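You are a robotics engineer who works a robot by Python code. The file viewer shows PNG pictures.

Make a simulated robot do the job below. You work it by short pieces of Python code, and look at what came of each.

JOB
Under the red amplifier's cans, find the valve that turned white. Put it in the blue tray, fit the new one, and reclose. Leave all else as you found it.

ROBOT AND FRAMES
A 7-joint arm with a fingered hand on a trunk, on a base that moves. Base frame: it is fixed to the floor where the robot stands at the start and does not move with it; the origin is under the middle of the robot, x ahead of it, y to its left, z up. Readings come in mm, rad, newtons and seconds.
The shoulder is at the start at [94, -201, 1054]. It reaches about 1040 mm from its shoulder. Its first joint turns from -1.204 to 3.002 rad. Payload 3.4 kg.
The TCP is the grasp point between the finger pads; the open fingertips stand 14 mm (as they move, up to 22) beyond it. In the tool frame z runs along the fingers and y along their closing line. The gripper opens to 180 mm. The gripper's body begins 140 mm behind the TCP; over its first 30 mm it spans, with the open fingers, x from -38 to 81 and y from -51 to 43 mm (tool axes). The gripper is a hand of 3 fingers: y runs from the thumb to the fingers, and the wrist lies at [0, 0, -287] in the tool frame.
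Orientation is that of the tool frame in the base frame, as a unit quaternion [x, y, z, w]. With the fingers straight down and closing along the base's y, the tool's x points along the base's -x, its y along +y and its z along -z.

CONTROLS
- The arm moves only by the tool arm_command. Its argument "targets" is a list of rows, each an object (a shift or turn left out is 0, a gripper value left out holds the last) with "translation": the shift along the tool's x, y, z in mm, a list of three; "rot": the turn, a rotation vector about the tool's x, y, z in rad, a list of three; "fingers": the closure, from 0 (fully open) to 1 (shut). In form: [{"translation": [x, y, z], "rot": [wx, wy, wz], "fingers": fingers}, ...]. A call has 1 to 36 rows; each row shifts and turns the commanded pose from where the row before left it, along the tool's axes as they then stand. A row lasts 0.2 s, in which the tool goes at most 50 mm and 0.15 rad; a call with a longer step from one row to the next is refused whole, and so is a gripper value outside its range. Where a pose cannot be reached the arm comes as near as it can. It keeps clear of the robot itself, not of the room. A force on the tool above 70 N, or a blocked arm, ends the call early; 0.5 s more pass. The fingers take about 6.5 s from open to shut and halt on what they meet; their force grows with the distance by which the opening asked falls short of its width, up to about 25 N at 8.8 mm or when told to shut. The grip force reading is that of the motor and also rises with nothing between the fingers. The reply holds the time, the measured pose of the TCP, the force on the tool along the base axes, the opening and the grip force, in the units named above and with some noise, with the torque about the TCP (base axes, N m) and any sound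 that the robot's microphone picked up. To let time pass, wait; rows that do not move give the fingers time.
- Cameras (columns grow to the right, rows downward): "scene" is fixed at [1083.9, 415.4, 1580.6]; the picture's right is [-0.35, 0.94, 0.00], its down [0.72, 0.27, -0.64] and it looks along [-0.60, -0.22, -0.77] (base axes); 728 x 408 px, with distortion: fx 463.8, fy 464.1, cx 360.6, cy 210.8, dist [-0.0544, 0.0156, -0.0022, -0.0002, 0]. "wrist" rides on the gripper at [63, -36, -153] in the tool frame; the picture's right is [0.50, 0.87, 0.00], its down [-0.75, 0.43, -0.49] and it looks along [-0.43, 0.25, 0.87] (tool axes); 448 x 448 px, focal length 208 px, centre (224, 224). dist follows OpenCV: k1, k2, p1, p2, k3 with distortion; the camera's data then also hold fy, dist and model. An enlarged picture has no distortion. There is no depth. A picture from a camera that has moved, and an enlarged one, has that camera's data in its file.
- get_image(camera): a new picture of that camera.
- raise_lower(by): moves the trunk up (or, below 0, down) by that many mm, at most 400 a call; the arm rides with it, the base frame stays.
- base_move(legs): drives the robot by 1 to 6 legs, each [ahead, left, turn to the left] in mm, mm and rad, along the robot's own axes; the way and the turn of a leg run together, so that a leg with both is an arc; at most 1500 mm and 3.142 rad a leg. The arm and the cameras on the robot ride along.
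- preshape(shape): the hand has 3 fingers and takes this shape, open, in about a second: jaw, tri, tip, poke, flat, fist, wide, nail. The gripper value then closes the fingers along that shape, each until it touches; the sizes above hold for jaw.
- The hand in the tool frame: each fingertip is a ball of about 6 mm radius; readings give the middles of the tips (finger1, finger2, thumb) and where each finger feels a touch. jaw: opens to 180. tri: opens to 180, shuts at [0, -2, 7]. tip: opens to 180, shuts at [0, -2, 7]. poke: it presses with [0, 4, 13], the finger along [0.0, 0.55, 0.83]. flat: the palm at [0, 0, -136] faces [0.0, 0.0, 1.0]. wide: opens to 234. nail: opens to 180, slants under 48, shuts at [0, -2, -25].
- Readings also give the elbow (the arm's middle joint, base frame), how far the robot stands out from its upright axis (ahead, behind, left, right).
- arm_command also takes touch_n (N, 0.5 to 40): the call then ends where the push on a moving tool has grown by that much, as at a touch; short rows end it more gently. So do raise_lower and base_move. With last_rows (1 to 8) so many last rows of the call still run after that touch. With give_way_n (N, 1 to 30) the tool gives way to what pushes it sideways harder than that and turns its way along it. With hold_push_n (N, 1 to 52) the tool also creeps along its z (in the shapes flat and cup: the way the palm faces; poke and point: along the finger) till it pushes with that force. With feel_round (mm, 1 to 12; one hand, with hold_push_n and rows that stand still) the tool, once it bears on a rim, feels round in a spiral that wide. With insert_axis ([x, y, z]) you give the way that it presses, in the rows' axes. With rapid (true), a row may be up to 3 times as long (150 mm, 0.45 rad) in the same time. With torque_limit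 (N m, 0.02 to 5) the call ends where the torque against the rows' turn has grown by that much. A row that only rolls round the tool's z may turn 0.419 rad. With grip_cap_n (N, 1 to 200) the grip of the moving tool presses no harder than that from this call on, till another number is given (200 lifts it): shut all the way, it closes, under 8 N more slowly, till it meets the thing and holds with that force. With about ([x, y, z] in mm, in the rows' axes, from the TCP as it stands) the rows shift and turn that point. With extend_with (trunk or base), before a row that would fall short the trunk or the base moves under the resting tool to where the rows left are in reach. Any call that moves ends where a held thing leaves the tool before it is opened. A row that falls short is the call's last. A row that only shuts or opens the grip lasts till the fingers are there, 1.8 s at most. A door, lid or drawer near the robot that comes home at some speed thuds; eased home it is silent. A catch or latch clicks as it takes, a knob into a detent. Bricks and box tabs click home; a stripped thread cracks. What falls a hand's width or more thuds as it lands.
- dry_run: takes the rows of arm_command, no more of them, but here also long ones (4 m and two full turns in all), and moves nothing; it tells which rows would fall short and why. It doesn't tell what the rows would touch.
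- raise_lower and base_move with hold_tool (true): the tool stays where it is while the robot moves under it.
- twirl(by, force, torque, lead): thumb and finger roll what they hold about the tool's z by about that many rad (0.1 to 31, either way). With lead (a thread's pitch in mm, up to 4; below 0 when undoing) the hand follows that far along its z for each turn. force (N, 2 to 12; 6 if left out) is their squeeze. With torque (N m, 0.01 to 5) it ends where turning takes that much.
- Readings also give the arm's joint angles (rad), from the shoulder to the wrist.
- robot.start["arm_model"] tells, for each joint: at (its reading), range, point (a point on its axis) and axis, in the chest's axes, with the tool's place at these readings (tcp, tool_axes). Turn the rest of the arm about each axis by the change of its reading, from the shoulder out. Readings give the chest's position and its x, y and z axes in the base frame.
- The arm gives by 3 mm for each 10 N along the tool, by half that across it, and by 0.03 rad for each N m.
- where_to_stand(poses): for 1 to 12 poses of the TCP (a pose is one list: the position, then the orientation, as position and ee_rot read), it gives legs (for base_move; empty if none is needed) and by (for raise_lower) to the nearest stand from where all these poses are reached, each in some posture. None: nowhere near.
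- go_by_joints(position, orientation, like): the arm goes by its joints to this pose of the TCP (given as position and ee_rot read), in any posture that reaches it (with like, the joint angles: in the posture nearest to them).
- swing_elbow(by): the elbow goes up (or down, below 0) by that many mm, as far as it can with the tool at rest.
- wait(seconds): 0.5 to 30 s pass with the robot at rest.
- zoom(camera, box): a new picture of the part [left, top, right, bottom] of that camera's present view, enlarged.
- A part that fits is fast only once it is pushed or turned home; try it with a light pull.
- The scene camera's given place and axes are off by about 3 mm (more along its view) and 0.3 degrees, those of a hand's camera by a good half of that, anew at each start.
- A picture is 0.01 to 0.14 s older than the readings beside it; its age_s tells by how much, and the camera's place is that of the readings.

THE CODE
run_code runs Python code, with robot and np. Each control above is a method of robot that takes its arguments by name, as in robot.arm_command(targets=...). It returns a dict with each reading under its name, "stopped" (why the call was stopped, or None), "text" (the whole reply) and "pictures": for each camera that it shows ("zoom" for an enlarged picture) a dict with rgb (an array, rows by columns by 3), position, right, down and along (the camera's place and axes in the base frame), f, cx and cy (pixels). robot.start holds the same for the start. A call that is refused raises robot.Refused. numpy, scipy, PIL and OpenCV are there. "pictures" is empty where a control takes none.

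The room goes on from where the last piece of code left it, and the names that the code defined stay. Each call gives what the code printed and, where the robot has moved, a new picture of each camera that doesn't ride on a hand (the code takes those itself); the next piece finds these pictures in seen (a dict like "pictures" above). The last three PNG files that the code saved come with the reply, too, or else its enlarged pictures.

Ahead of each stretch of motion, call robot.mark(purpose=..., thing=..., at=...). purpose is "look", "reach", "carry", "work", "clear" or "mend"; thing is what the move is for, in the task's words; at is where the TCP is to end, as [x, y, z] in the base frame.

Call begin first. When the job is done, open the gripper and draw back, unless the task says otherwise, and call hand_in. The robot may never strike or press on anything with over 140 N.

Request:
begin()

```text
The code runs in /workdir/runs/start0.
time_s: 0.0
position: [279.3, 303.0, 1059.9]
ee_rot: [0.0, 1.0, 0.0, -0.001]
contact_force: [-0.5, -0.6, 0.0]
torque: [0.0, 0.01, 0.01]
finger_gap: 180.1
grip_force: 0.1
shape: jaw
fingertips: [[82.7, 48.3, 6.8], [-82.8, 48.0, 6.9], [0.3, -95.7, 6.9]]
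joint angles: [2.388, -0.368, -1.087, 1.583, 2.11, -1.787, 0.571]
elbow: [380.4, -38.2, 1255.4]
trunk travel left (down, up): [-165.0, 378.0]
robot x, y, heading: [-0.8, 0.8, -0.004]
stands out: [468.0, 256.0, 361.0, 277.0]
chest position: [78.0, 0.0, 1058.0]
chest axes: [[0.968, 0.0, -0.2509], [0.0, 1.0, 0.0], [0.2509, 0.0, 0.968]]
at 0 s; pictures: scene
```

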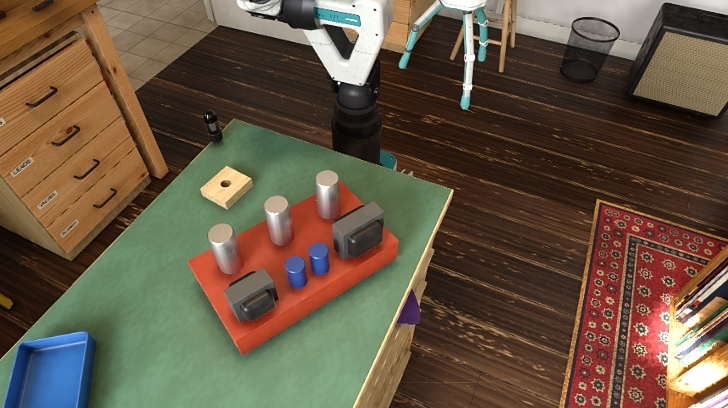

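```python
from PIL import Image
import json
print({k:v for k,v in robot.start.items() if k not in('pictures','text')})
def save(p,name,scale=1):
    im=Image.fromarray(np.asarray(p['rgb']).astype(np.uint8))
    if scale!=1: im=im.resize((int(im.width*scale),int(im.height*scale)),Image.LANCZOS)
    im.save(name)
z1=robot.zoom(camera='scene',box=[170,150,420,360])
print({k:v for k,v in z1['pictures']['zoom'].items() if k!='rgb'}, z1['pictures']['zoom']['rgb'].shape)
save(z1['pictures']['zoom'],'z1.png')
z2=robot.zoom(camera='scene',box=[170,100,280,210])
save(z2['pictures']['zoom'],'z2.png')
w=robot.get_image(camera='wrist')
save(w['pictures']['wrist'],'w.png',2)
print({k:v for k,v in w['pictures']['wrist'].items() if k!='rgb'})
```

```text
{'stopped': None, 'time_s': 0.0, 'position': [279.3, 303.0, 1059.9], 'ee_rot': [0.0, 1.0, 0.0, -0.001], 'contact_force': [-0.5, -0.6, 0.0], 'torque': [0.0, 0.01, 0.01], 'finger_gap': 180.1, 'grip_force': 0.1, 'shape': 'jaw', 'fingertips': [[82.7, 48.3, 6.8], [-82.8, 48.0, 6.9], [0.3, -95.7, 6.9]], 'joint angles': [2.388, -0.368, -1.087, 1.583, 2.11, -1.787, 0.571], 'elbow': [380.4, -38.2, 1255.4], 'trunk travel left (down, up)': [-165.0, 378.0], 'robot x, y, heading': [-0.8, 0.8, -0.004], 'stands out': [468.0, 256.0, 361.0, 277.0], 'chest position': [78.0, 0.0, 1058.0], 'chest axes': [[0.968, 0.0, -0.2509], [0.0, 1.0, 0.0], [0.2509, 0.0, 0.968]], 'arm_model': {'at': [2.38726, -0.36774, -1.08786, 1.58319, 2.1101, -1.78792, 0.57002], 'range': [[-1.15192, 2.96706], [-0.40143, 2.56563], [-2.56563, 2.56563], [0.03491, 2.51327], [-2.86234, 2.86234], [-2.00713, 2.00713], [-3.00197, 3.00197]], 'point': [[16.0, -126.0, -0.1], [16.0, -201.0, -0.1], [89.5, -159.5, 78.6], [243.1, -36.1, 265.1], [199.1, 69.2, 295.7], [116.8, 303.6, 328.1], [130.7,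 303.6, 274.8]], 'axis': [[0.0, -1.0, 0.0], [0.7312, 0.0, -0.6821], [0.6366, 0.3595, 0.6823], [-0.5337, -0.4333, 0.7262], [-0.5645, 0.822, 0.0755], [0.8144, 0.5397, 0.2134], [0.2531, 0.0006, -0.9674]], 'slides': [False, False, False, False, False, False, False], 'tcp': [189.5, 303.7, 50.2], 'tool_axes': [[-0.9674, -0.0001, -0.2531], [-0.0003, 1.0, 0.0006], [0.2531, 0.0006, -0.9674]]}}
{'position': array([1083.9,  415.4, 1580.6]), 'right': array([-0.3462,  0.9381,  0.    ]), 'down': array([ 0.7228,  0.2668, -0.6374]), 'along': array([-0.598 , -0.2207, -0.7705]), 'f': 890.5, 'cx': 492.3, 'cy': 117.2, 'age_s': 0.114} (409, 728, 3)
{'position': array([ 216.2,  266.6, 1211.3]), 'right': array([-0.5008,  0.8656,  0.0021]), 'down': array([0.7538, 0.435 , 0.4925]), 'along': array([ 0.4253,  0.2482, -0.8703]), 'f': 207.5, 'cx': 224.0, 'cy': 224.0, 'age_s': 0.103}
at 0 s; pictures: z1.png, z2.png, w.png
```

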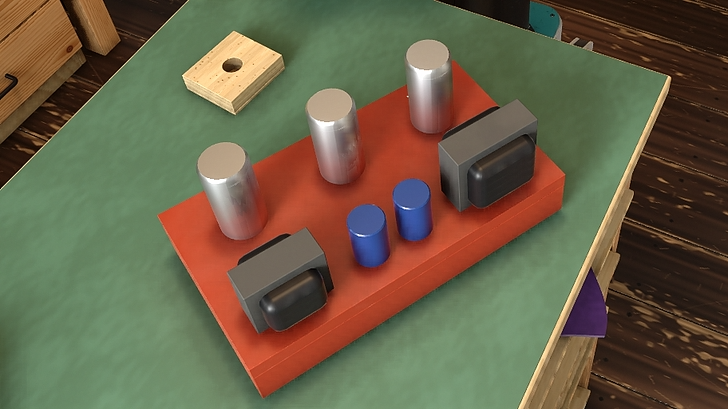

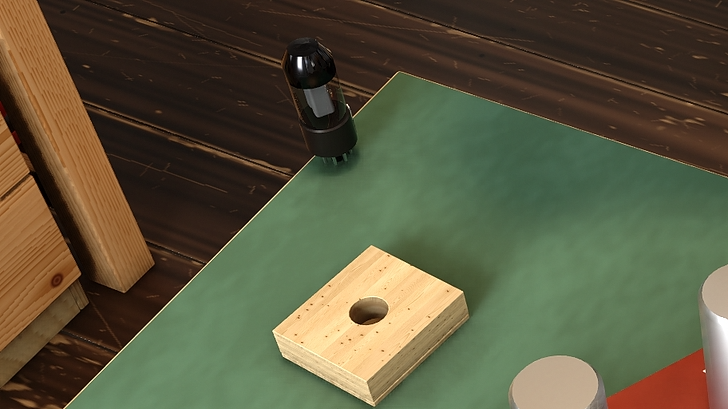

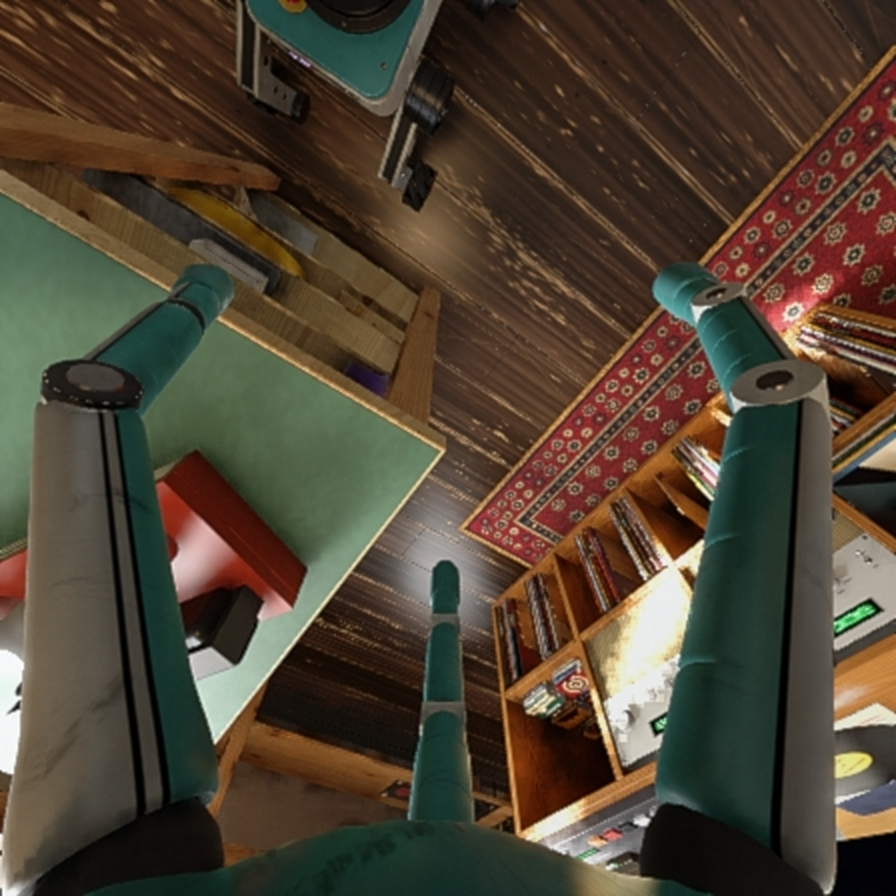

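```python
def zoom(box,name,cam='scene'):
    z=robot.zoom(camera=cam,box=box)['pictures']['zoom']
    save(z,name); return z
zv=zoom([180,105,251,145+5],'zv.png')
zc=zoom([200,210,290,280],'zc.png')
zd=zoom([255,165,365,250],'zd.png')
for z in (zv,zc,zd): print({k:v for k,v in z.items() if k!='rgb'},z['rgb'].shape)
```

```text
{'position': array([1083.9,  415.4, 1580.6]), 'right': array([-0.3462,  0.9381,  0.    ]), 'down': array([ 0.7228,  0.2668, -0.6374]), 'along': array([-0.598 , -0.2207, -0.7705]), 'f': 4151.4, 'cx': 1672.1, 'cy': 953.2, 'age_s': 0.114} (409, 728, 3)
{'position': array([1083.9,  415.4, 1580.6]), 'right': array([-0.3462,  0.9381,  0.    ]), 'down': array([ 0.7228,  0.2668, -0.6374]), 'along': array([-0.598 , -0.2207, -0.7705]), 'f': 2684.4, 'cx': 1037.1, 'cy': 4.3, 'age_s': 0.114} (409, 728, 3)
{'position': array([1083.9,  415.4, 1580.6]), 'right': array([-0.3462,  0.9381,  0.    ]), 'down': array([ 0.7228,  0.2668, -0.6374]), 'along': array([-0.598 , -0.2207, -0.7705]), 'f': 2224.6, 'cx': 607.5, 'cy': 219.7, 'age_s': 0.114} (409, 728, 3)
at 0 s; pictures: zv.png, zc.png, zd.png
```

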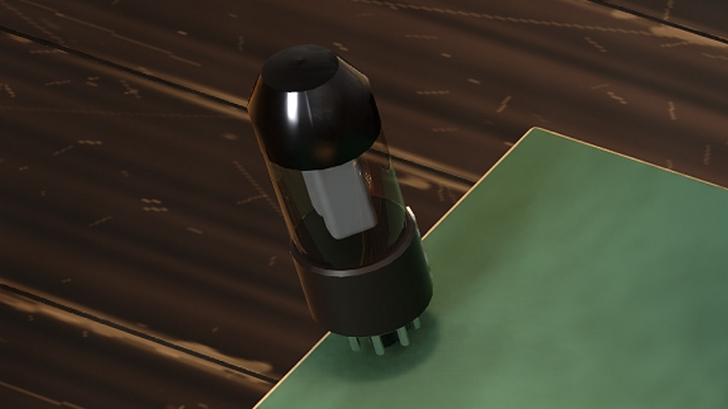

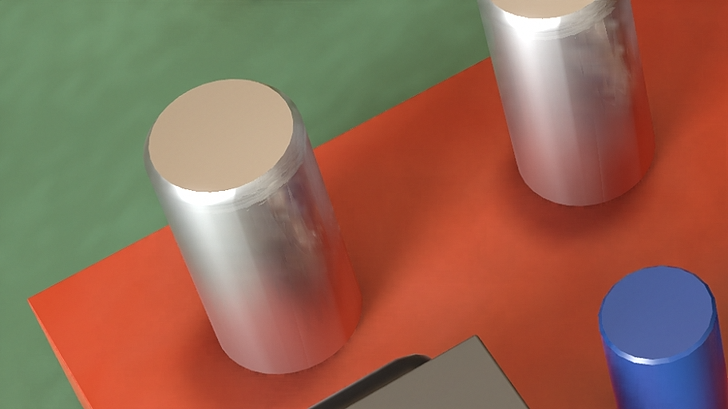

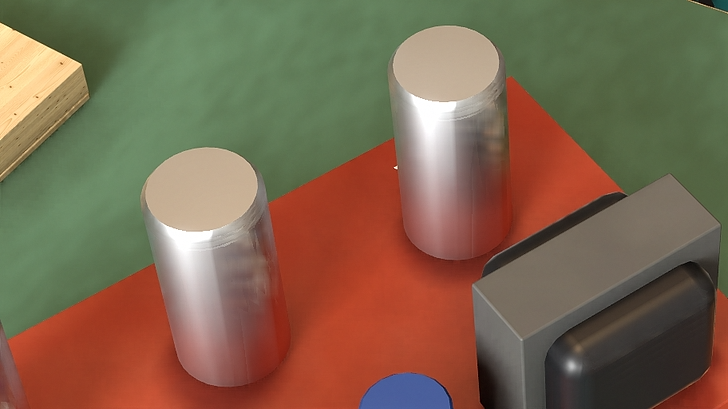

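```python
import cv2
from scipy.spatial.transform import Rotation as R
S0=robot.start['pictures']['scene']; W0=w['pictures']['wrist']
print({k:v for k,v in S0.items() if k!='rgb'})
def ray(p,u,v):
    if 'dist' in p and p['dist'] is not None:
        K=np.array([[p['f'],0,p['cx']],[0,p.get('fy',p['f']),p['cy']],[0,0,1.]])
        x,y=cv2.undistortPoints(np.array([[[u,v]]],float),K,np.array(p['dist'],float))[0,0]
    else:
        x=(u-p['cx'])/p['f']; y=(v-p['cy'])/p['f']
    d=np.array(p['along'])+x*np.array(p['right'])+y*np.array(p['down'])
    return np.array(p['position'],float),d/np.linalg.norm(d)
def atz(p,u,v,z):
    o,d=ray(p,u,v); return o+d*(z-o[2])/d[2]
def tri(*obs):
    A=np.zeros((3,3));b=np.zeros(3);rs=[]
    for p,u,v in obs:
        o,d=ray(p,u,v);M=np.eye(3)-np.outer(d,d);A+=M;b+=M@o;rs.append((o,d))
    X=np.linalg.solve(A,b)
    return X,[np.linalg.norm(np.cross(X-o,d)) for o,d in rs]
def proj(p,X):
    X=np.atleast_2d(X)-np.array(p['position'])
    x=X@np.array(p['right']);y=X@np.array(p['down']);z=X@np.array(p['along'])
    x=x/z;y=y/z
    if 'dist' in p and p['dist'] is not None:
        k1,k2,p1,p2,k3=p['dist'];r2=x*x+y*y;f=1+k1*r2+k2*r2*r2+k3*r2**3
        x,y=x*f+2*p1*x*y+p2*(r2+2*x*x),y*f+p1*(r2+2*y*y)+2*p2*x*y
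    return np.stack([p['cx']+p['f']*x,p['cy']+p.get('fy',p['f'])*y],1)
np.set_printoptions(precision=2,suppress=True)
zw=zoom([60,190,250,380],'zw.png','wrist')
ze=zoom([320,160,470,270],'ze.png')
print(tri((S0,453,189),(W0,222.5,224.5)))
for z in (zw,ze): print({k:v for k,v in z.items() if k!='rgb'},z['rgb'].shape)
```

```text
{'position': array([1083.9,  415.4, 1580.6]), 'right': array([-0.3462,  0.9381,  0.    ]), 'down': array([ 0.7228,  0.2668, -0.6374]), 'along': array([-0.598 , -0.2207, -0.7705]), 'f': 463.8, 'cx': 360.6, 'cy': 210.8, 'fy': 464.1, 'dist': array([-0.0544,  0.0156, -0.0022, -0.0002,  0.    ]), 'model': 'radial', 'age_s': 0.114}
(array([394.27, 368.72, 851.53]), [np.float64(1.5302978618610714), np.float64(1.5302978618609504)])
{'position': array([ 216.2,  266.6, 1211.3]), 'right': array([-0.5 ,  0.87,  0.  ]), 'down': array([0.75, 0.43, 0.49]), 'along': array([ 0.43,  0.25, -0.87]), 'f': 489.2, 'cx': 386.7, 'cy': 80.2, 'age_s': 0.103} (448, 448, 3)
{'position': array([1083.9,  415.4, 1580.6]), 'right': array([-0.35,  0.94,  0.  ]), 'down': array([ 0.72,  0.27, -0.64]), 'along': array([-0.6 , -0.22, -0.77]), 'f': 1718.0, 'cx': 235.6, 'cy': 188.2, 'age_s': 0.114} (409, 728, 3)
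at 0 s; pictures: zw.png, ze.png
```

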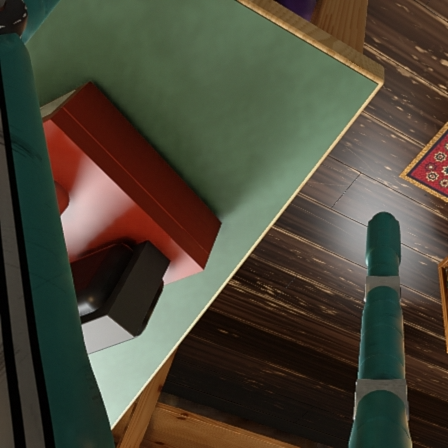

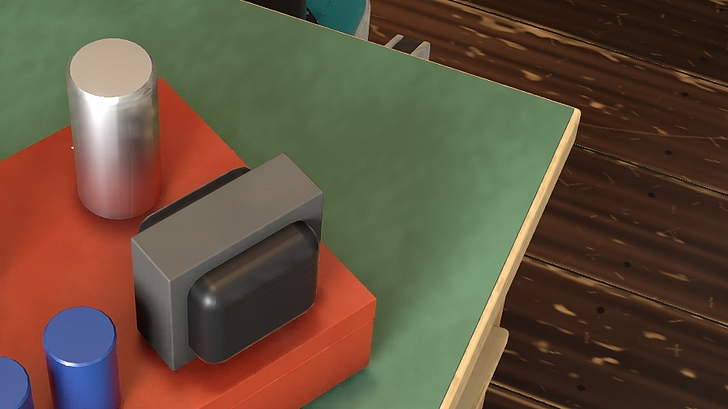

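```python
print('mat',tri((ze,575,109),(zw,379,83)))
print('chassis top',tri((ze,376,298),(zw,203,270)))
print('chassis bot',tri((ze,369,366),(zw,221,223)))
print('chassis top2',tri((ze,163,80),(zw,48,119)))
print('trafo',tri((ze,324,193),(zw,137,338)))
print('trafo',tri((ze,283,153),(zw,108,315)))
Z1=z1['pictures']['zoom'];Z2=z2['pictures']['zoom']
for zt in (900,905):
  print([atz(Z1,*uv,zt) for uv in [(159,216),(250,372),(565,174),(454,60)]])
```

```text
mat (array([396.97, 366.68, 852.27]), [np.float64(1.9604749982463379), np.float64(1.9604749982463594)])
chassis top (array([608.95, 308.93, 916.06]), [np.float64(2.4596567441554913), np.float64(2.4596567441553625)])
chassis bot (array([609.96, 308.98, 859.44]), [np.float64(2.7609234212724365), np.float64(2.760923421272536)])
chassis top2 (array([510.06, 158.63, 915.66]), [np.float64(4.152533865345532), np.float64(4.1525338653455375)])
trafo (array([611.72, 281.47, 986.5 ]), [np.float64(1.8271730056684163), np.float64(1.8271730056685689)])
trafo (array([595.35, 255.97, 986.22]), [np.float64(2.2031646723078913), np.float64(2.2031646723077842)])
[array([769.8 , -23.29, 900.  ]), array([871.78, 129.98, 900.  ]), array([597.12, 308.76, 900.  ]), array([496.61, 155.88, 900.  ])]
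[array([772.11, -20.06, 905.  ]), array([873.34, 132.07, 905.  ]), array([600.69, 309.54, 905.  ]), array([500.92, 157.79, 905.  ])]
at 0 s; pictures: none, as the robot has not moved
```

```python
zA=zoom([195,215,255,280],'zA.png')
zB=zoom([250,188,310,253],'zB.png')
zC=zoom([298,162,358,227],'zC.png')
for z in (zA,zB,zC): print({k:v for k,v in z.items() if k!='rgb'},z['rgb'].shape)
```

```text
{'position': array([1083.9,  415.4, 1580.6]), 'right': array([-0.35,  0.94,  0.  ]), 'down': array([ 0.72,  0.27, -0.64]), 'along': array([-0.6 , -0.22, -0.77]), 'f': 2885.6, 'cx': 1213.0, 'cy': -26.5, 'age_s': 0.114} (409, 728, 3)
{'position': array([1083.9,  415.4, 1580.6]), 'right': array([-0.35,  0.94,  0.  ]), 'down': array([ 0.72,  0.27, -0.64]), 'along': array([-0.6 , -0.22, -0.77]), 'f': 2904.3, 'cx': 870.1, 'cy': 142.9, 'age_s': 0.114} (409, 728, 3)
{'position': array([1083.9,  415.4, 1580.6]), 'right': array([-0.35,  0.94,  0.  ]), 'down': array([ 0.72,  0.27, -0.64]), 'along': array([-0.6 , -0.22, -0.77]), 'f': 2915.7, 'cx': 569.0, 'cy': 306.7, 'age_s': 0.114} (409, 728, 3)
at 0 s; pictures: zA.png, zB.png, zC.png
```

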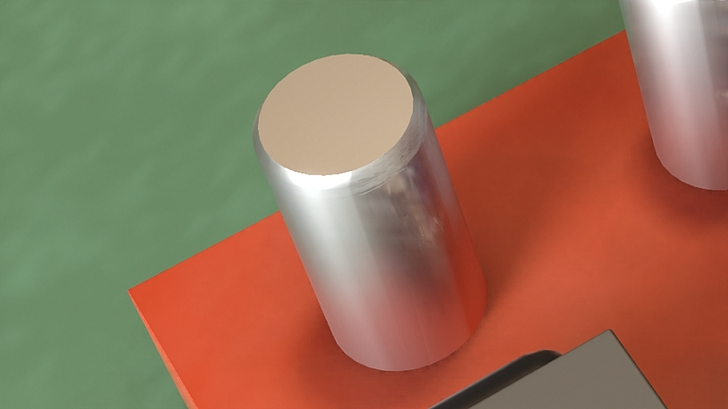

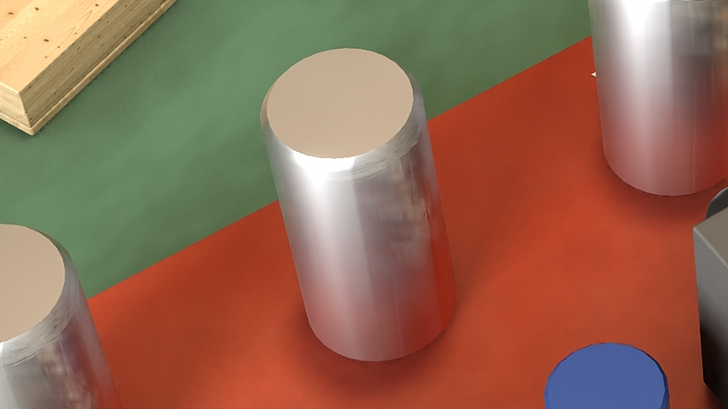

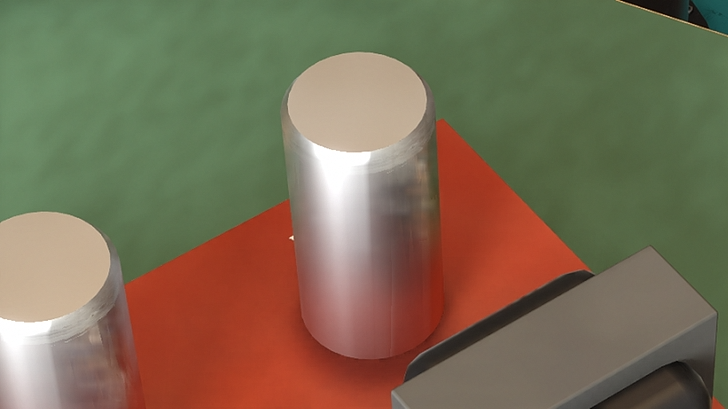

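```python
from scipy.optimize import least_squares
def circ(c,z,r,n=240):
    t=np.linspace(0,2*np.pi,n);return np.stack([c[0]+r*np.cos(t),c[1]+r*np.sin(t),np.full(n,z)],1)
def fitcirc(P):
    P=np.array(P)[:,:2];A=np.c_[2*P,np.ones(len(P))];s=np.linalg.lstsq(A,(P**2).sum(1),rcond=None)[0]
    return s[:2],np.sqrt(s[2]+s[0]**2+s[1]**2)
def topcontour(p,seed,tol=4):
    im=cv2.GaussianBlur(np.asarray(p['rgb']).astype(np.uint8),(3,3),0)
    c=im[seed[1],seed[0]].astype(int)
    m=(np.abs(im.astype(int)-c).max(2)<18).astype(np.uint8)
    m=cv2.morphologyEx(m,cv2.MORPH_OPEN,np.ones((7,7),np.uint8))
    n,l=cv2.connectedComponents(m);m=(l==l[seed[1],seed[0]]).astype(np.uint8)
    return cv2.findContours(m,cv2.RETR_EXTERNAL,cv2.CHAIN_APPROX_NONE)[0][0][:,0]
def sil(p,u,v,c):
    o,d=ray(p,u,v);d2=d[:2]/np.linalg.norm(d[:2]);e=np.array(c)-o[:2]
    return abs(d2[0]*e[1]-d2[1]*e[0])
ZC=915
data={'A':(zA,(335,115),[(340,348),(365,365),(400,371),(440,362),(470,339),(484,313)],[(257,155),(299,255),(333,335),(436,133),(462,210)]),
'B':(zB,(340,100),[(315,335),(340,355),(375,361),(410,355),(440,334),(453,310)],[(263,135),(280,205),(305,310),(430,130),(443,215)]),
'C':(zC,(358,100),[(305,325),(330,351),(370,359),(405,352),(430,335),(441,312)],[(282,130),(290,205),(300,300),(438,140),(440,220)])}
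cans={}
for k,(p,seed,bot,sl) in data.items():
    ct=topcontour(p,seed)[::10]
    def res(x):
        c=x[:2];r=x[2];zt=x[3];rt=x[4]
        return np.r_[[np.linalg.norm(atz(p,u,v,zt)[:2]-c)-rt for u,v in ct],[np.linalg.norm(atz(p,u,v,ZC)[:2]-c)-r for u,v in bot],[sil(p,u,v,c)-r for u,v in sl]]
    c0=atz(p,*seed,1010)
    s=least_squares(res,[c0[0],c0[1],22,1010,19],loss='soft_l1',f_scale=.3);print(k,s.x,np.abs(s.fun).max());cans[k]=s.x
# valve
for ZT in (852,858):
    topc=[(262,72),(275,88),(300,91),(328,80),(339,62),(325,47),(300,44),(272,55)]
    basebot=[(320,321),(335,333),(360,337),(390,332),(418,316),(432,294)]
    basetop=[(295,256),(310,272),(340,277),(375,270),(402,251),(415,228)]
    sl=[(291,245),(316,315),(423,240),(434,288)]
    def res(x):
        c=x[:2];r=x[2];zt=x[3];rt=x[4];zb=ZT+13;zb2=x[5]
        return np.r_[[np.linalg.norm(atz(zv,u,v,zt)[:2]-c)-rt for u,v in topc],[np.linalg.norm(atz(zv,u,v,zb)[:2]-c)-r for u,v in basebot],[np.linalg.norm(atz(zv,u,v,zb2)[:2]-c)-r for u,v in basetop],[sil(zv,u,v,c)-r for u,v in sl]]
    c0=atz(zv,380,335,ZT)
    s=least_squares(res,[c0[0],c0[1],16,ZT+90,9,ZT+40]);print(c0,s.x,np.abs(s.fun).max())
print('block',[atz(Z2,*uv,877) for uv in [(373,245),(464,292),(367,381),(273,330),(369,311)]])
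print('tray',[atz(S0,*uv,885) for uv in [(20,344),(90,332),(80,407),(3,405)]])
print('table',[atz(S0,*uv,855) for uv in [(234,120),(453,189),(355,407),(0,360)]])
print('mark C',atz(zC,290,238,915))
```

```text
A [ 753.5    59.47   21.29 1002.06   18.69] 0.653362297209565
B [ 669.9   114.6    21.29 1001.89   18.64] 1.0751190090154203
C [ 586.17  169.75   21.21 1001.53   18.63] 1.5439509400860274
[ 439.1  -180.36  852.  ] [ 438.45 -179.31   15.31  938.51    9.16  885.15] 0.7989184821936188
[ 444.41 -175.45  858.  ] [ 443.86 -174.32   15.18  943.89    9.08  890.98] 0.7922195475144402
block [array([519.79, -98.99, 877.  ]), array([534.84, -30.95, 877.  ]), array([612.05, -47.93, 877.  ]), array([ 597.5 , -116.55,  877.  ]), array([566.37, -73.9 , 877.  ])]
tray [array([ 996.3 , -201.57,  885.  ]), array([ 937.51, -108.17,  885.  ]), array([1039.25,  -41.05,  885.  ]), array([1079.88, -151.58,  885.  ])]
table [array([ 358.69, -181.01,  855.  ]), array([396.98, 370.39, 855.  ]), array([886.09, 333.38, 855.  ]), array([1026.42, -238.16,  855.  ])]
mark C [571.23 136.33 915.  ]
at 0 s; pictures: none, as the robot has not moved
```

```python
zh=zoom([370,0,540,120],'zh.png')
zt=zoom([0,310,150,408],'zt.png')
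def Rdown(yaw_deg):
    return R.from_euler('z',yaw_deg,degrees=True)*R.from_quat([0,1,0,0])
for yaw in (-60,0,34):
    q=list(Rdown(yaw).as_quat())
    for nm,P in dict(C=[586,170,975],Cup=[586,170,1080],B=[670,115,975],A=[753,60,960],Aup=[753,60,1080],V=[441,-177,910],Vup=[441,-177,1050],T=[1000,-140,900]).items():
        r=robot.where_to_stand(poses=[P+q])
        print(yaw,nm,r['text'][:300].replace('\n',' | '))
```

```text
-60 C legs: [[75.0, 0.0, 0.0]] | by: 0.0
-60 Cup legs: [[75.0, 75.0, 0.0]] | by: 0.0
-60 B legs: [[75.0, 75.0, 0.0]] | by: 0.0
-60 A legs: [[75.0, 75.0, 0.0], [0.0, 0.0, 0.262]] | by: 0.0
-60 Aup legs: [[75.0, 75.0, 0.0], [0.0, 0.0, 0.524]] | by: 0.0
-60 V legs: [] | by: 0.0
-60 Vup legs: [] | by: 0.0
-60 T legs: [[300.0, -375.0, 0.0], [0.0, 0.0, 1.047]] | by: 0.0
0 C legs: [[75.0, 0.0, 0.0]] | by: 0.0
0 Cup legs: [[75.0, 75.0, 0.0]] | by: 0.0
0 B legs: [[75.0, 75.0, 0.0]] | by: 0.0
0 A legs: [[75.0, 75.0, 0.0], [0.0, 0.0, 0.262]] | by: 0.0
0 Aup legs: [[75.0, 75.0, 0.0], [0.0, 0.0, 0.524]] | by: 0.0
0 V legs: [] | by: 0.0
0 Vup legs: [] | by: 0.0
0 T legs: [[300.0, -375.0, 0.0], [0.0, 0.0, 1.047]] | by: 0.0
34 C legs: [[75.0, 0.0, 0.0]] | by: 0.0
34 Cup legs: [[75.0, 75.0, 0.0]] | by: 0.0
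34 B legs: [[75.0, 75.0, 0.0]] | by: 0.0
34 A legs: [[75.0, 75.0, 0.0], [0.0, 0.0, 0.262]] | by: 0.0
34 Aup legs: [[75.0, 75.0, 0.0], [0.0, 0.0, 0.524]] | by: 0.0
34 V legs: [] | by: 0.0
34 Vup legs: [] | by: 0.0
34 T legs: [[300.0, -375.0, 0.0], [0.0, 0.0, 1.047]] | by: 0.0
at 0 s; pictures: scene, zh.png, zt.png
```

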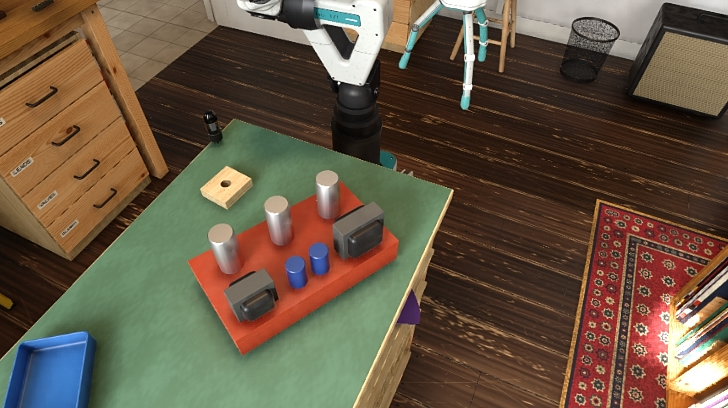

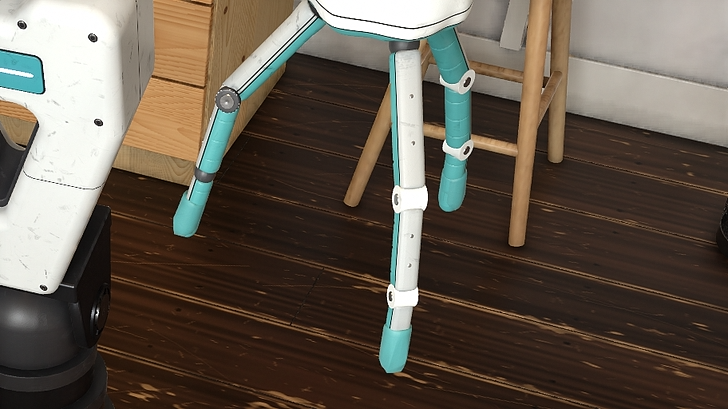

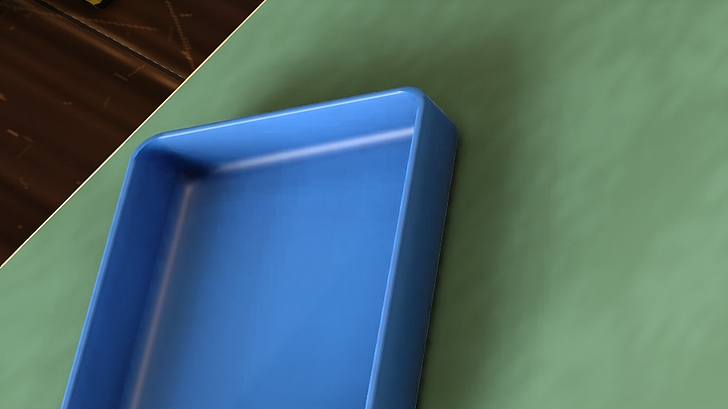

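```python
for nm,uv,z in [('outrigger L',(210,104),20),('outrigger L2',(195,92),80),('outrigger R',(150,60),20),('base corner',(195,57),200),('table leg',(215,145),0),('stretcher',(135,90),150),('stretcher',(5,52),150)]:
    print(nm,atz(W0,*uv,z))
AM=robot.start['arm_model']
AT=np.array(AM['at']);PT=np.array(AM['point']);AX=np.array(AM['axis']);RG=np.array(AM['range'])
def fk_chest(q):
    p=np.array(AM['tcp'],float);M=np.array(AM['tool_axes']).T.copy(); pts=PT.copy()
    for i in range(6,-1,-1):
        Ri=R.from_rotvec(AX[i]/np.linalg.norm(AX[i])*(q[i]-AT[i])).as_matrix()
        p=PT[i]+Ri@(p-PT[i]);M=Ri@M
        pts[i+1:]=PT[i]+(pts[i+1:]-PT[i])@Ri.T
    return p,M,pts
def fk(q,cp,ca):
    p,M,pts=fk_chest(q);C=np.array(ca).T
    return np.array(cp)+C@p,C@M,np.array(cp)+pts@C.T
st=robot.start
print(fk(st['joint angles'],st['chest position'],st['chest axes']))
def Rt(yaw,tilt,az):
    # tool z leaned by tilt toward azimuth az
    a=np.radians(az);ax=np.array([np.sin(a),-np.cos(a),0])
    return R.from_rotvec(ax*np.radians(tilt))*Rdown(yaw)
print(Rt(0,45,0).apply([0,0,1]))
base=[[586,170,950],[586,170,1090],[753,60,950],[753,60,1090]]
poses=[P+list(Rdown(34).as_quat()) for P in base]+[[441,-177,900]+list(Rdown(-60).as_quat())]
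print(robot.where_to_stand(poses=poses)['text'])
for tilt in (10,20,30,45,60):
    print(tilt,robot.where_to_stand(poses=poses+[[1000,-140,900]+list(Rt(34,tilt,0).as_quat())])['text'])
```

```text
outrigger L [240.08 202.9   20.  ]
outrigger L2 [231.27 123.74  80.  ]
outrigger R [ 223.88 -115.57   20.  ]
base corner [127.29  88.7  200.  ]
table leg [399.44 318.17   0.  ]
stretcher [353.02 -93.92 150.  ]
stretcher [ 488.84 -583.55  150.  ]
(array([ 273.62,  304.08, 1059.43]), array([[-1.,  0.,  0.],
       [ 0.,  1.,  0.],
       [-0.,  0., -1.]]), array([[  93.46, -126.  , 1053.89],
       [  93.46, -201.  , 1053.89],
       [ 184.3 , -159.47, 1111.69],
       [ 379.64,  -36.02, 1253.83],
       [ 344.66,   69.24, 1294.55],
       [ 272.99,  303.57, 1346.68],
       [ 273.07,  303.65, 1291.6 ]]))
[ 0.71  0.   -0.71]
legs: [[75.0, 75.0, 0.0], [0.0, 0.0, 0.524]]
by: 0.0
10 legs: [[75.0, 75.0, 0.0], [0.0, 0.0, 0.524]]
by: 0.0
20 legs: [[75.0, 75.0, 0.0], [0.0, 0.0, 0.524]]
by: 0.0
30 legs: [[75.0, 75.0, 0.0], [0.0, 0.0, 0.524]]
by: 0.0
45 legs: [[75.0, 75.0, 0.0], [0.0, 0.0, 0.524]]
by: 0.0
60 legs: [[75.0, 75.0, 0.0], [0.0, 0.0, 0.524]]
by: 0.0
at 0 s; pictures: scene
```

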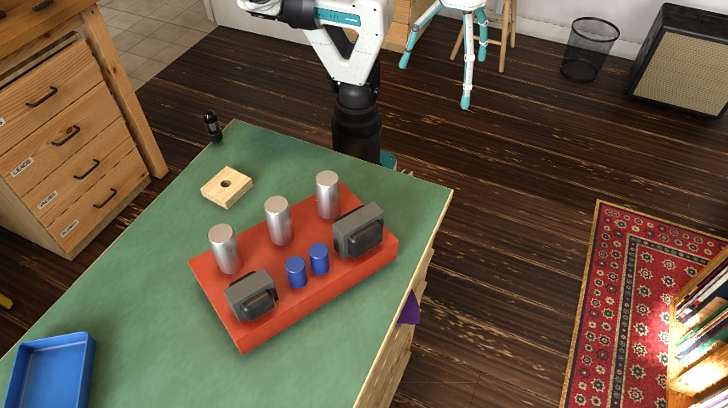

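```python
zf=zoom([0,0,260,260],'zf.png','wrist'); save(zf,'zf.png',2)
zg=zoom([230,0,480,200],'zg.png')
zi=zoom([340,180,480,408],'zi.png')
```

```text
at 0 s; pictures: zf.png, zg.png, zi.png
```

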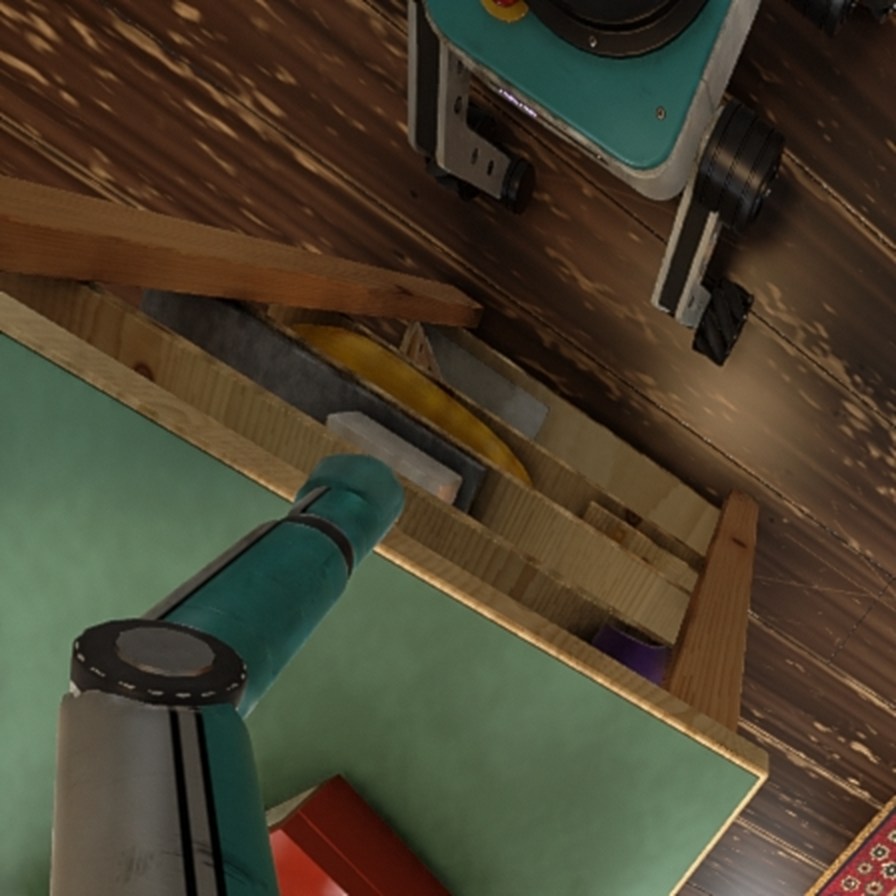

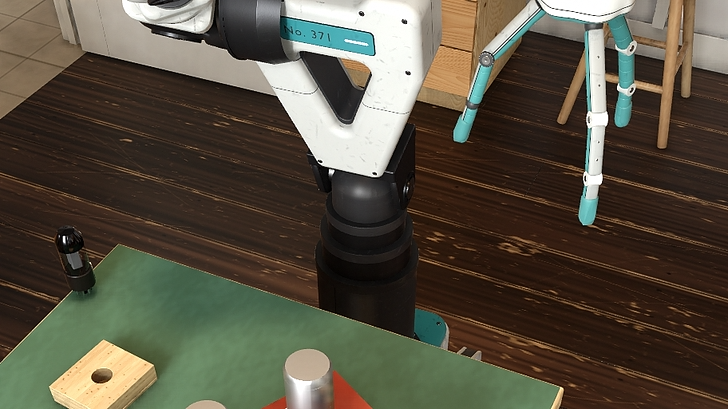

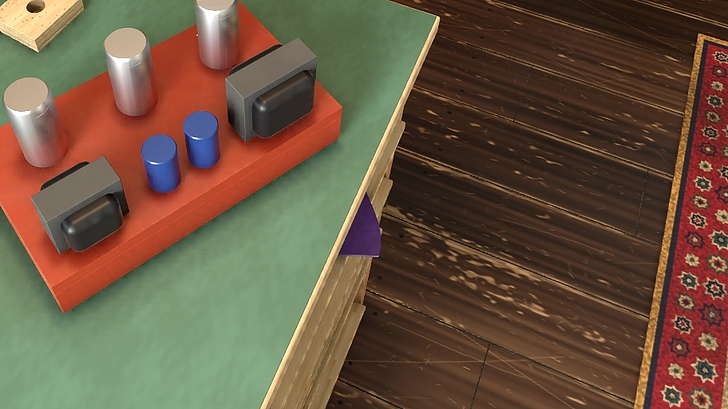

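```python
for nm,uv,z in [('casterL',(720,363),40),('casterL2',(753,300),40),('barL',(655,303),130),('casterR',(518,212),40),('casterR2',(430,175),40),('barR',(412,148),130),('legL',(757,495),0),('legL2',(728,490),0),('legR',(482,307),0),('legR2',(478,326),0),('shelf',(600,420),100),('shelf',(720,510),100)]:
    print(nm,atz(zf,uv[0]/2,uv[1]/2,z))
def rows_for(p0,R0,wps,maxd=45,maxa=0.14):
    rows=[];p=np.array(p0,float);Rc=R0
    for P,Rn in wps:
        P=np.array(P,float);rv=(Rc.inv()*Rn).as_rotvec()
        n=max(1,int(np.ceil(max(np.linalg.norm(P-p)/maxd,np.linalg.norm(rv)/maxa))))
        d=(P-p)/n
        for i in range(n):
            rows.append({'translation':[float(x) for x in Rc.inv().apply(d)],'rot':[float(x) for x in rv/n]})
            Rc=Rc*R.from_rotvec(rv/n)
        p=P
    return rows
p0=np.array(st['position']);R0=R.from_quat(st['ee_rot'])
for b in ([80,80,0],[80,150,0]):
    b=np.array(b)
    seq=[([586,170,1060],Rdown(34)),([586,170,950],Rdown(34)),([586,170,1090],Rdown(34)),([753,60,1090],Rdown(34)),([753,60,945],Rdown(34)),([753,60,1050],Rdown(34)),
    ([1000,-125,950],Rt(34,55,10)),([1000,-125,890],Rt(34,55,10)),([900,-125,1000],Rt(34,40,10)),([441,-177,1000],Rdown(-60)),([441,-177,895],Rdown(-60)),([441,-177,1050],Rdown(-60)),([670,115,1060],Rdown(34))]
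    r=robot.dry_run(targets=rows_for(p0,R0,[(np.array(P)-b,Rn) for P,Rn in seq],2000,4))
    print(b,r['text'])
    r=robot.dry_run(targets=rows_for(p0,R0,[(np.array([753,60,1050])-b,Rdown(34)),(np.array([995,-117,915])-b,Rdown(34))],2000,4))
    print(b,r['text'])
```

```text
casterL [247.23 201.96  40.  ]
casterL2 [158.39 205.89  40.  ]
barL [227.79 104.65 130.  ]
casterR [ 228.15 -106.19   40.  ]
casterR2 [ 248.57 -216.56   40.  ]
barR [ 232.48 -204.81  130.  ]
legL [380.32 336.82   0.  ]
legL2 [396.89 293.18   0.  ]
legR [ 356.69 -125.61    0.  ]
legR2 [ 381.72 -123.06    0.  ]
shelf [390.56  92.73 100.  ]
shelf [412.36 293.93 100.  ]
[80 80  0] would fall short: row 11, 12 (row 11: joint 1, 4 at its end (1 is at the shoulder); short by 81.0 mm and 0.0 rad; another posture of the arm reaches the last pose; with extend_with the robot looks for a place from which the rows are in reach)
fingertips at the last pose, as now bent (base frame): [[492.0, 29.0, 1052.0], [629.0, 122.0, 1052.0], [641.0, -44.0, 1052.0]]
[80 80  0] would fall short: row 2 (row 2: the arm is stretched; short by 129.0 mm and 0.0 rad; no clear posture reaches the last pose from here; it does with the base 200.0 mm ahead and 0.0 to the left; it does with the tool turned by [-0.105, -0.506, 0.0] rad about the base axes; with extend_with the robot looks for a place from which the rows are in reach)
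fingertips at the last pose, as now bent (base frame): [[817.0, -203.0, 907.0], [955.0, -110.0, 908.0], [967.0, -276.0, 907.0]]
[ 80 150   0] would fall short: row 11, 12 (row 11: joint 4 at its end (1 is at the shoulder); short by 56.0 mm and 0.0 rad; another posture of the arm reaches the last pose; with extend_with the robot looks for a place from which the rows are in reach)
fingertips at the last pose, as now bent (base frame): [[492.0, -41.0, 1052.0], [629.0, 52.0, 1052.0], [641.0, -114.0, 1052.0]]
[ 80 150   0] would fall short: row 2 (row 2: the arm is stretched; short by 124.0 mm and 0.0 rad; no clear posture reaches the last pose from here; it does with the base 200.0 mm ahead and 0.0 to the left; it does with the tool turned by [-0.105, -0.506, 0.0] rad about the base axes; with extend_with the robot looks for a place from which the rows are in reach)
fingertips at the last pose, as now bent (base frame): [[817.0, -273.0, 907.0], [955.0, -180.0, 907.0], [967.0, -346.0, 907.0]]
at 0 s; pictures: scene
```

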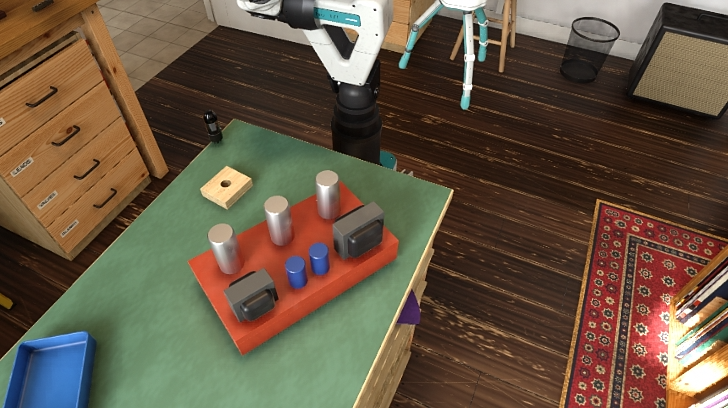

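```python
for b in ([80,220,0],[80,250,0],[60,250,0],[70,280,0]):
    b=np.array(b)
    seq=[([586,170,1060],Rdown(34)),([586,170,930],Rdown(34)),([586,170,1100],Rdown(34)),([753,60,1100],Rdown(34)),([753,60,930],Rdown(34)),([753,60,1050],Rdown(34)),
    ([1020,-115,950],Rt(34,55,0)),([1020,-115,890],Rt(34,55,0)),([900,-125,1000],Rt(34,40,0)),([441,-177,1000],Rdown(-60)),([441,-177,885],Rdown(-60)),([441,-177,1050],Rdown(-60)),([670,115,1060],Rdown(34)),([530,40,1060],Rdown(34)),([530,40,905],Rdown(34))]
    r=robot.dry_run(targets=rows_for(p0,R0,[(np.array(P)-b,Rn) for P,Rn in seq],2000,4))
    print(b,r['text'])
```

```text
[ 80 220   0] would fall short: row 10, 11 (row 10: joint 1, 6 at its end (1 is at the shoulder); short by 48.0 mm and 0.175 rad; another posture of the arm reaches the last pose; with extend_with the robot looks for a place from which the rows are in reach)
fingertips at the last pose, as now bent (base frame): [[352.0, -186.0, 897.0], [490.0, -93.0, 897.0], [502.0, -259.0, 897.0]]
[ 80 250   0] would fall short: row 10, 11, 12, 13 (row 10: joint 1, 6 at its end (1 is at the shoulder); short by 68.0 mm and 0.244 rad; another posture of the arm reaches the last pose; with extend_with the robot looks for a place from which the rows are in reach)
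fingertips at the last pose, as now bent (base frame): [[352.0, -216.0, 897.0], [490.0, -123.0, 897.0], [502.0, -289.0, 897.0]]
[ 60 250   0] would fall short: row 10, 11 (row 10: joint 1, 6 at its end (1 is at the shoulder); short by 50.0 mm and 0.175 rad; another posture of the arm reaches the last pose; with extend_with the robot looks for a place from which the rows are in reach)
fingertips at the last pose, as now bent (base frame): [[372.0, -216.0, 897.0], [510.0, -123.0, 897.0], [522.0, -289.0, 897.0]]
[ 70 280   0] would fall short: row 10, 11, 12, 13 (row 10: joint 1, 6 at its end (1 is at the shoulder); short by 76.0 mm and 0.279 rad; another posture of the arm reaches the last pose; with extend_with the robot looks for a place from which the rows are in reach)
fingertips at the last pose, as now bent (base frame): [[362.0, -246.0, 897.0], [500.0, -153.0, 897.0], [512.0, -319.0, 897.0]]
at 0 s; pictures: scene
```

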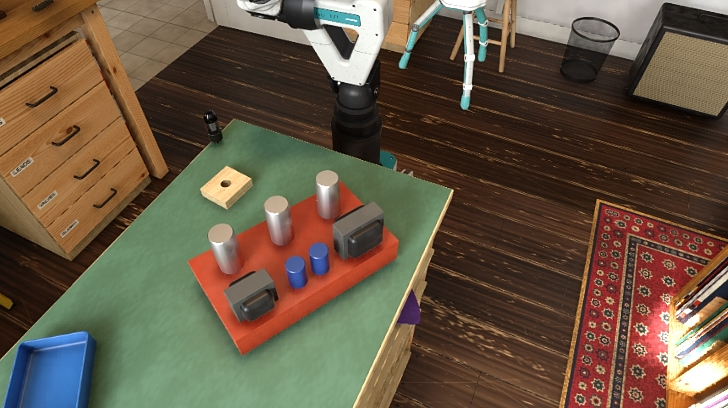

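```python
import time
AXn=AX/np.linalg.norm(AX,axis=1)[:,None]
def rod(a,t):
    K=np.array([[0,-a[2],a[1]],[a[2],0,-a[0]],[-a[1],a[0],0]]);return np.eye(3)+np.sin(t)*K+(1-np.cos(t))*K@K
TCP0=np.array(AM['tcp'],float);TM0=np.array(AM['tool_axes']).T
def fkj(q):
    Rm=np.eye(3);t=np.zeros(3);ax=[];pt=[]
    for i in range(7):
        ax.append(Rm@AXn[i]);pt.append(Rm@PT[i]+t)
        Ri=rod(AXn[i],q[i]-AT[i]);t=t+Rm@(PT[i]-Ri@PT[i]);Rm=Rm@Ri
    p=Rm@TCP0+t;ax=np.array(ax);pt=np.array(pt)
    return p,Rm@TM0,np.r_[np.cross(ax,p-pt).T/300,ax.T],pt
def ik(P,Rn,cp,ca,q0,it=80):
    C=np.array(ca).T;Pc=C.T@(np.array(P)-cp);Mc=C.T@Rn.as_matrix();q=np.array(q0,float)
    for k in range(it):
        p,M,J,_=fkj(q);e=np.r_[(Pc-p)/300,cv2.Rodrigues(Mc@M.T)[0].ravel()]
        Jp=J.T@np.linalg.inv(J@J.T+1e-3*np.eye(6))
        g=np.exp(-(q-RG[:,0])/0.15)-np.exp(-(RG[:,1]-q)/0.15)
        dq=Jp@e+(np.eye(7)-Jp@J)@g*(0.25 if k<it-8 else 0)
        q=np.clip(q+dq/max(1,np.abs(dq).max()/0.25),RG[:,0],RG[:,1])
    return q,np.linalg.norm(e)*300,np.minimum(q-RG[:,0],RG[:,1]-q)
keys=dict(C=([586,170,940],Rdown(34)),Cup=([586,170,1090],Rdown(34)),Aup=([753,60,1090],Rdown(34)),T=([1010,-115,890],Rt(34,55,0)),Vup=([441,-177,1000],Rdown(-60)),V=([441,-177,900],Rdown(-60)))
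for dz,bow in ((0,.2536),(150,.2536),(150,0),(250,0)):
  for b in ([80,80,0],[80,200,0],[50,150,0],[50,220,0],[50,220,-10]):
    Rb=R.from_euler('z',b[2],degrees=True)
    ca=(Rb*R.from_euler('y',bow)).as_matrix().T;cp=Rb.apply([311*np.sin(bow)+5,0,1058+dz])+np.array([b[0],b[1],0])
    q=np.array(st['joint angles']);out=[]
    for k,(P,Rn) in keys.items():
        q,e,m=ik(P,Rn,cp,ca,q);out.append(f"{k}:{e:.0f}/j{m.argmin()+1}={m.min():.2f}")
    print(dz,bow,b,' '.join(out))
```

```text
0 0.2536 [80, 80, 0] C:0/j6=0.49 Cup:0/j6=0.32 Aup:0/j6=0.28 T:0/j3=0.62 Vup:0/j4=0.05 V:62/j4=0.00
0 0.2536 [80, 200, 0] C:0/j4=0.40 Cup:0/j6=0.29 Aup:0/j6=0.27 T:0/j3=0.64 Vup:41/j6=0.00 V:9/j4=0.00
0 0.2536 [50, 150, 0] C:0/j6=0.48 Cup:0/j6=0.31 Aup:0/j6=0.27 T:0/j3=0.63 Vup:0/j6=0.04 V:7/j4=0.00
0 0.2536 [50, 220, 0] C:0/j6=0.46 Cup:0/j6=0.28 Aup:0/j6=0.26 T:0/j3=0.64 Vup:36/j6=0.00 V:0/j4=0.07
0 0.2536 [50, 220, -10] C:0/j6=0.48 Cup:0/j6=0.31 Aup:0/j6=0.24 T:0/j3=0.62 Vup:0/j6=0.12 V:0/j4=0.14
150 0.2536 [80, 80, 0] C:0/j4=0.47 Cup:0/j6=0.52 Aup:0/j6=0.47 T:0/j3=0.65 Vup:94/j4=0.00 V:134/j4=0.00
150 0.2536 [80, 200, 0] C:0/j4=0.27 Cup:0/j4=0.40 Aup:0/j6=0.45 T:0/j3=0.69 Vup:35/j4=0.00 V:61/j4=0.00
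150 0.2536 [50, 150, 0] C:0/j4=0.43 Cup:0/j6=0.50 Aup:0/j6=0.46 T:0/j3=0.67 Vup:32/j4=0.00 V:55/j4=0.00
150 0.2536 [50, 220, 0] C:0/j4=0.34 Cup:0/j4=0.47 Aup:0/j6=0.44 T:0/j3=0.69 Vup:0/j4=0.02 V:6/j4=0.00
150 0.2536 [50, 220, -10] C:0/j4=0.48 Cup:0/j6=0.50 Aup:0/j6=0.45 T:0/j3=0.67 Vup:0/j4=0.09 V:0/j4=0.06
150 0 [80, 80, 0] C:0/j6=0.59 Cup:0/j6=0.52 Aup:0/j6=0.44 T:0/j3=0.64 Vup:1/j4=0.00 V:17/j4=0.00
150 0 [80, 200, 0] C:0/j4=0.52 Cup:0/j6=0.51 Aup:0/j6=0.45 T:0/j3=0.66 Vup:0/j4=0.11 V:0/j4=0.08
150 0 [50, 150, 0] C:0/j6=0.57 Cup:0/j6=0.51 Aup:0/j6=0.42 T:0/j3=0.65 Vup:0/j4=0.13 V:0/j4=0.11
150 0 [50, 220, 0] C:0/j6=0.55 Cup:0/j6=0.50 Aup:0/j6=0.42 T:0/j3=0.66 Vup:0/j4=0.22 V:0/j4=0.19
150 0 [50, 220, -10] C:0/j6=0.57 Cup:0/j6=0.51 Aup:0/j6=0.36 T:20/j4=0.20 Vup:1270/j1=0.00 V:1321/j1=0.00
250 0 [80, 80, 0] C:0/j2=0.62 Cup:0/j6=0.58 Aup:0/j6=0.53 T:0/j3=0.69 Vup:16/j4=0.00 V:0/j4=0.04
250 0 [80, 200, 0] C:0/j4=0.54 Cup:0/j4=0.54 Aup:0/j6=0.53 T:0/j4=0.71 Vup:0/j4=0.08 V:0/j4=0.15
250 0 [50, 150, 0] C:0/j6=0.66 Cup:0/j6=0.57 Aup:0/j6=0.52 T:0/j4=0.42 Vup:0/j4=0.11 V:0/j4=0.17
250 0 [50, 220, 0] C:0/j4=0.62 Cup:0/j6=0.56 Aup:0/j6=0.51 T:5/j4=0.32 Vup:0/j4=0.19 V:0/j4=0.25
250 0 [50, 220, -10] C:0/j6=0.65 Cup:0/j6=0.57 Aup:0/j6=0.48 T:36/j3=0.12 Vup:0/j4=0.30 V:0/j4=0.35
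at 0 s; pictures: none, as the robot has not moved
```

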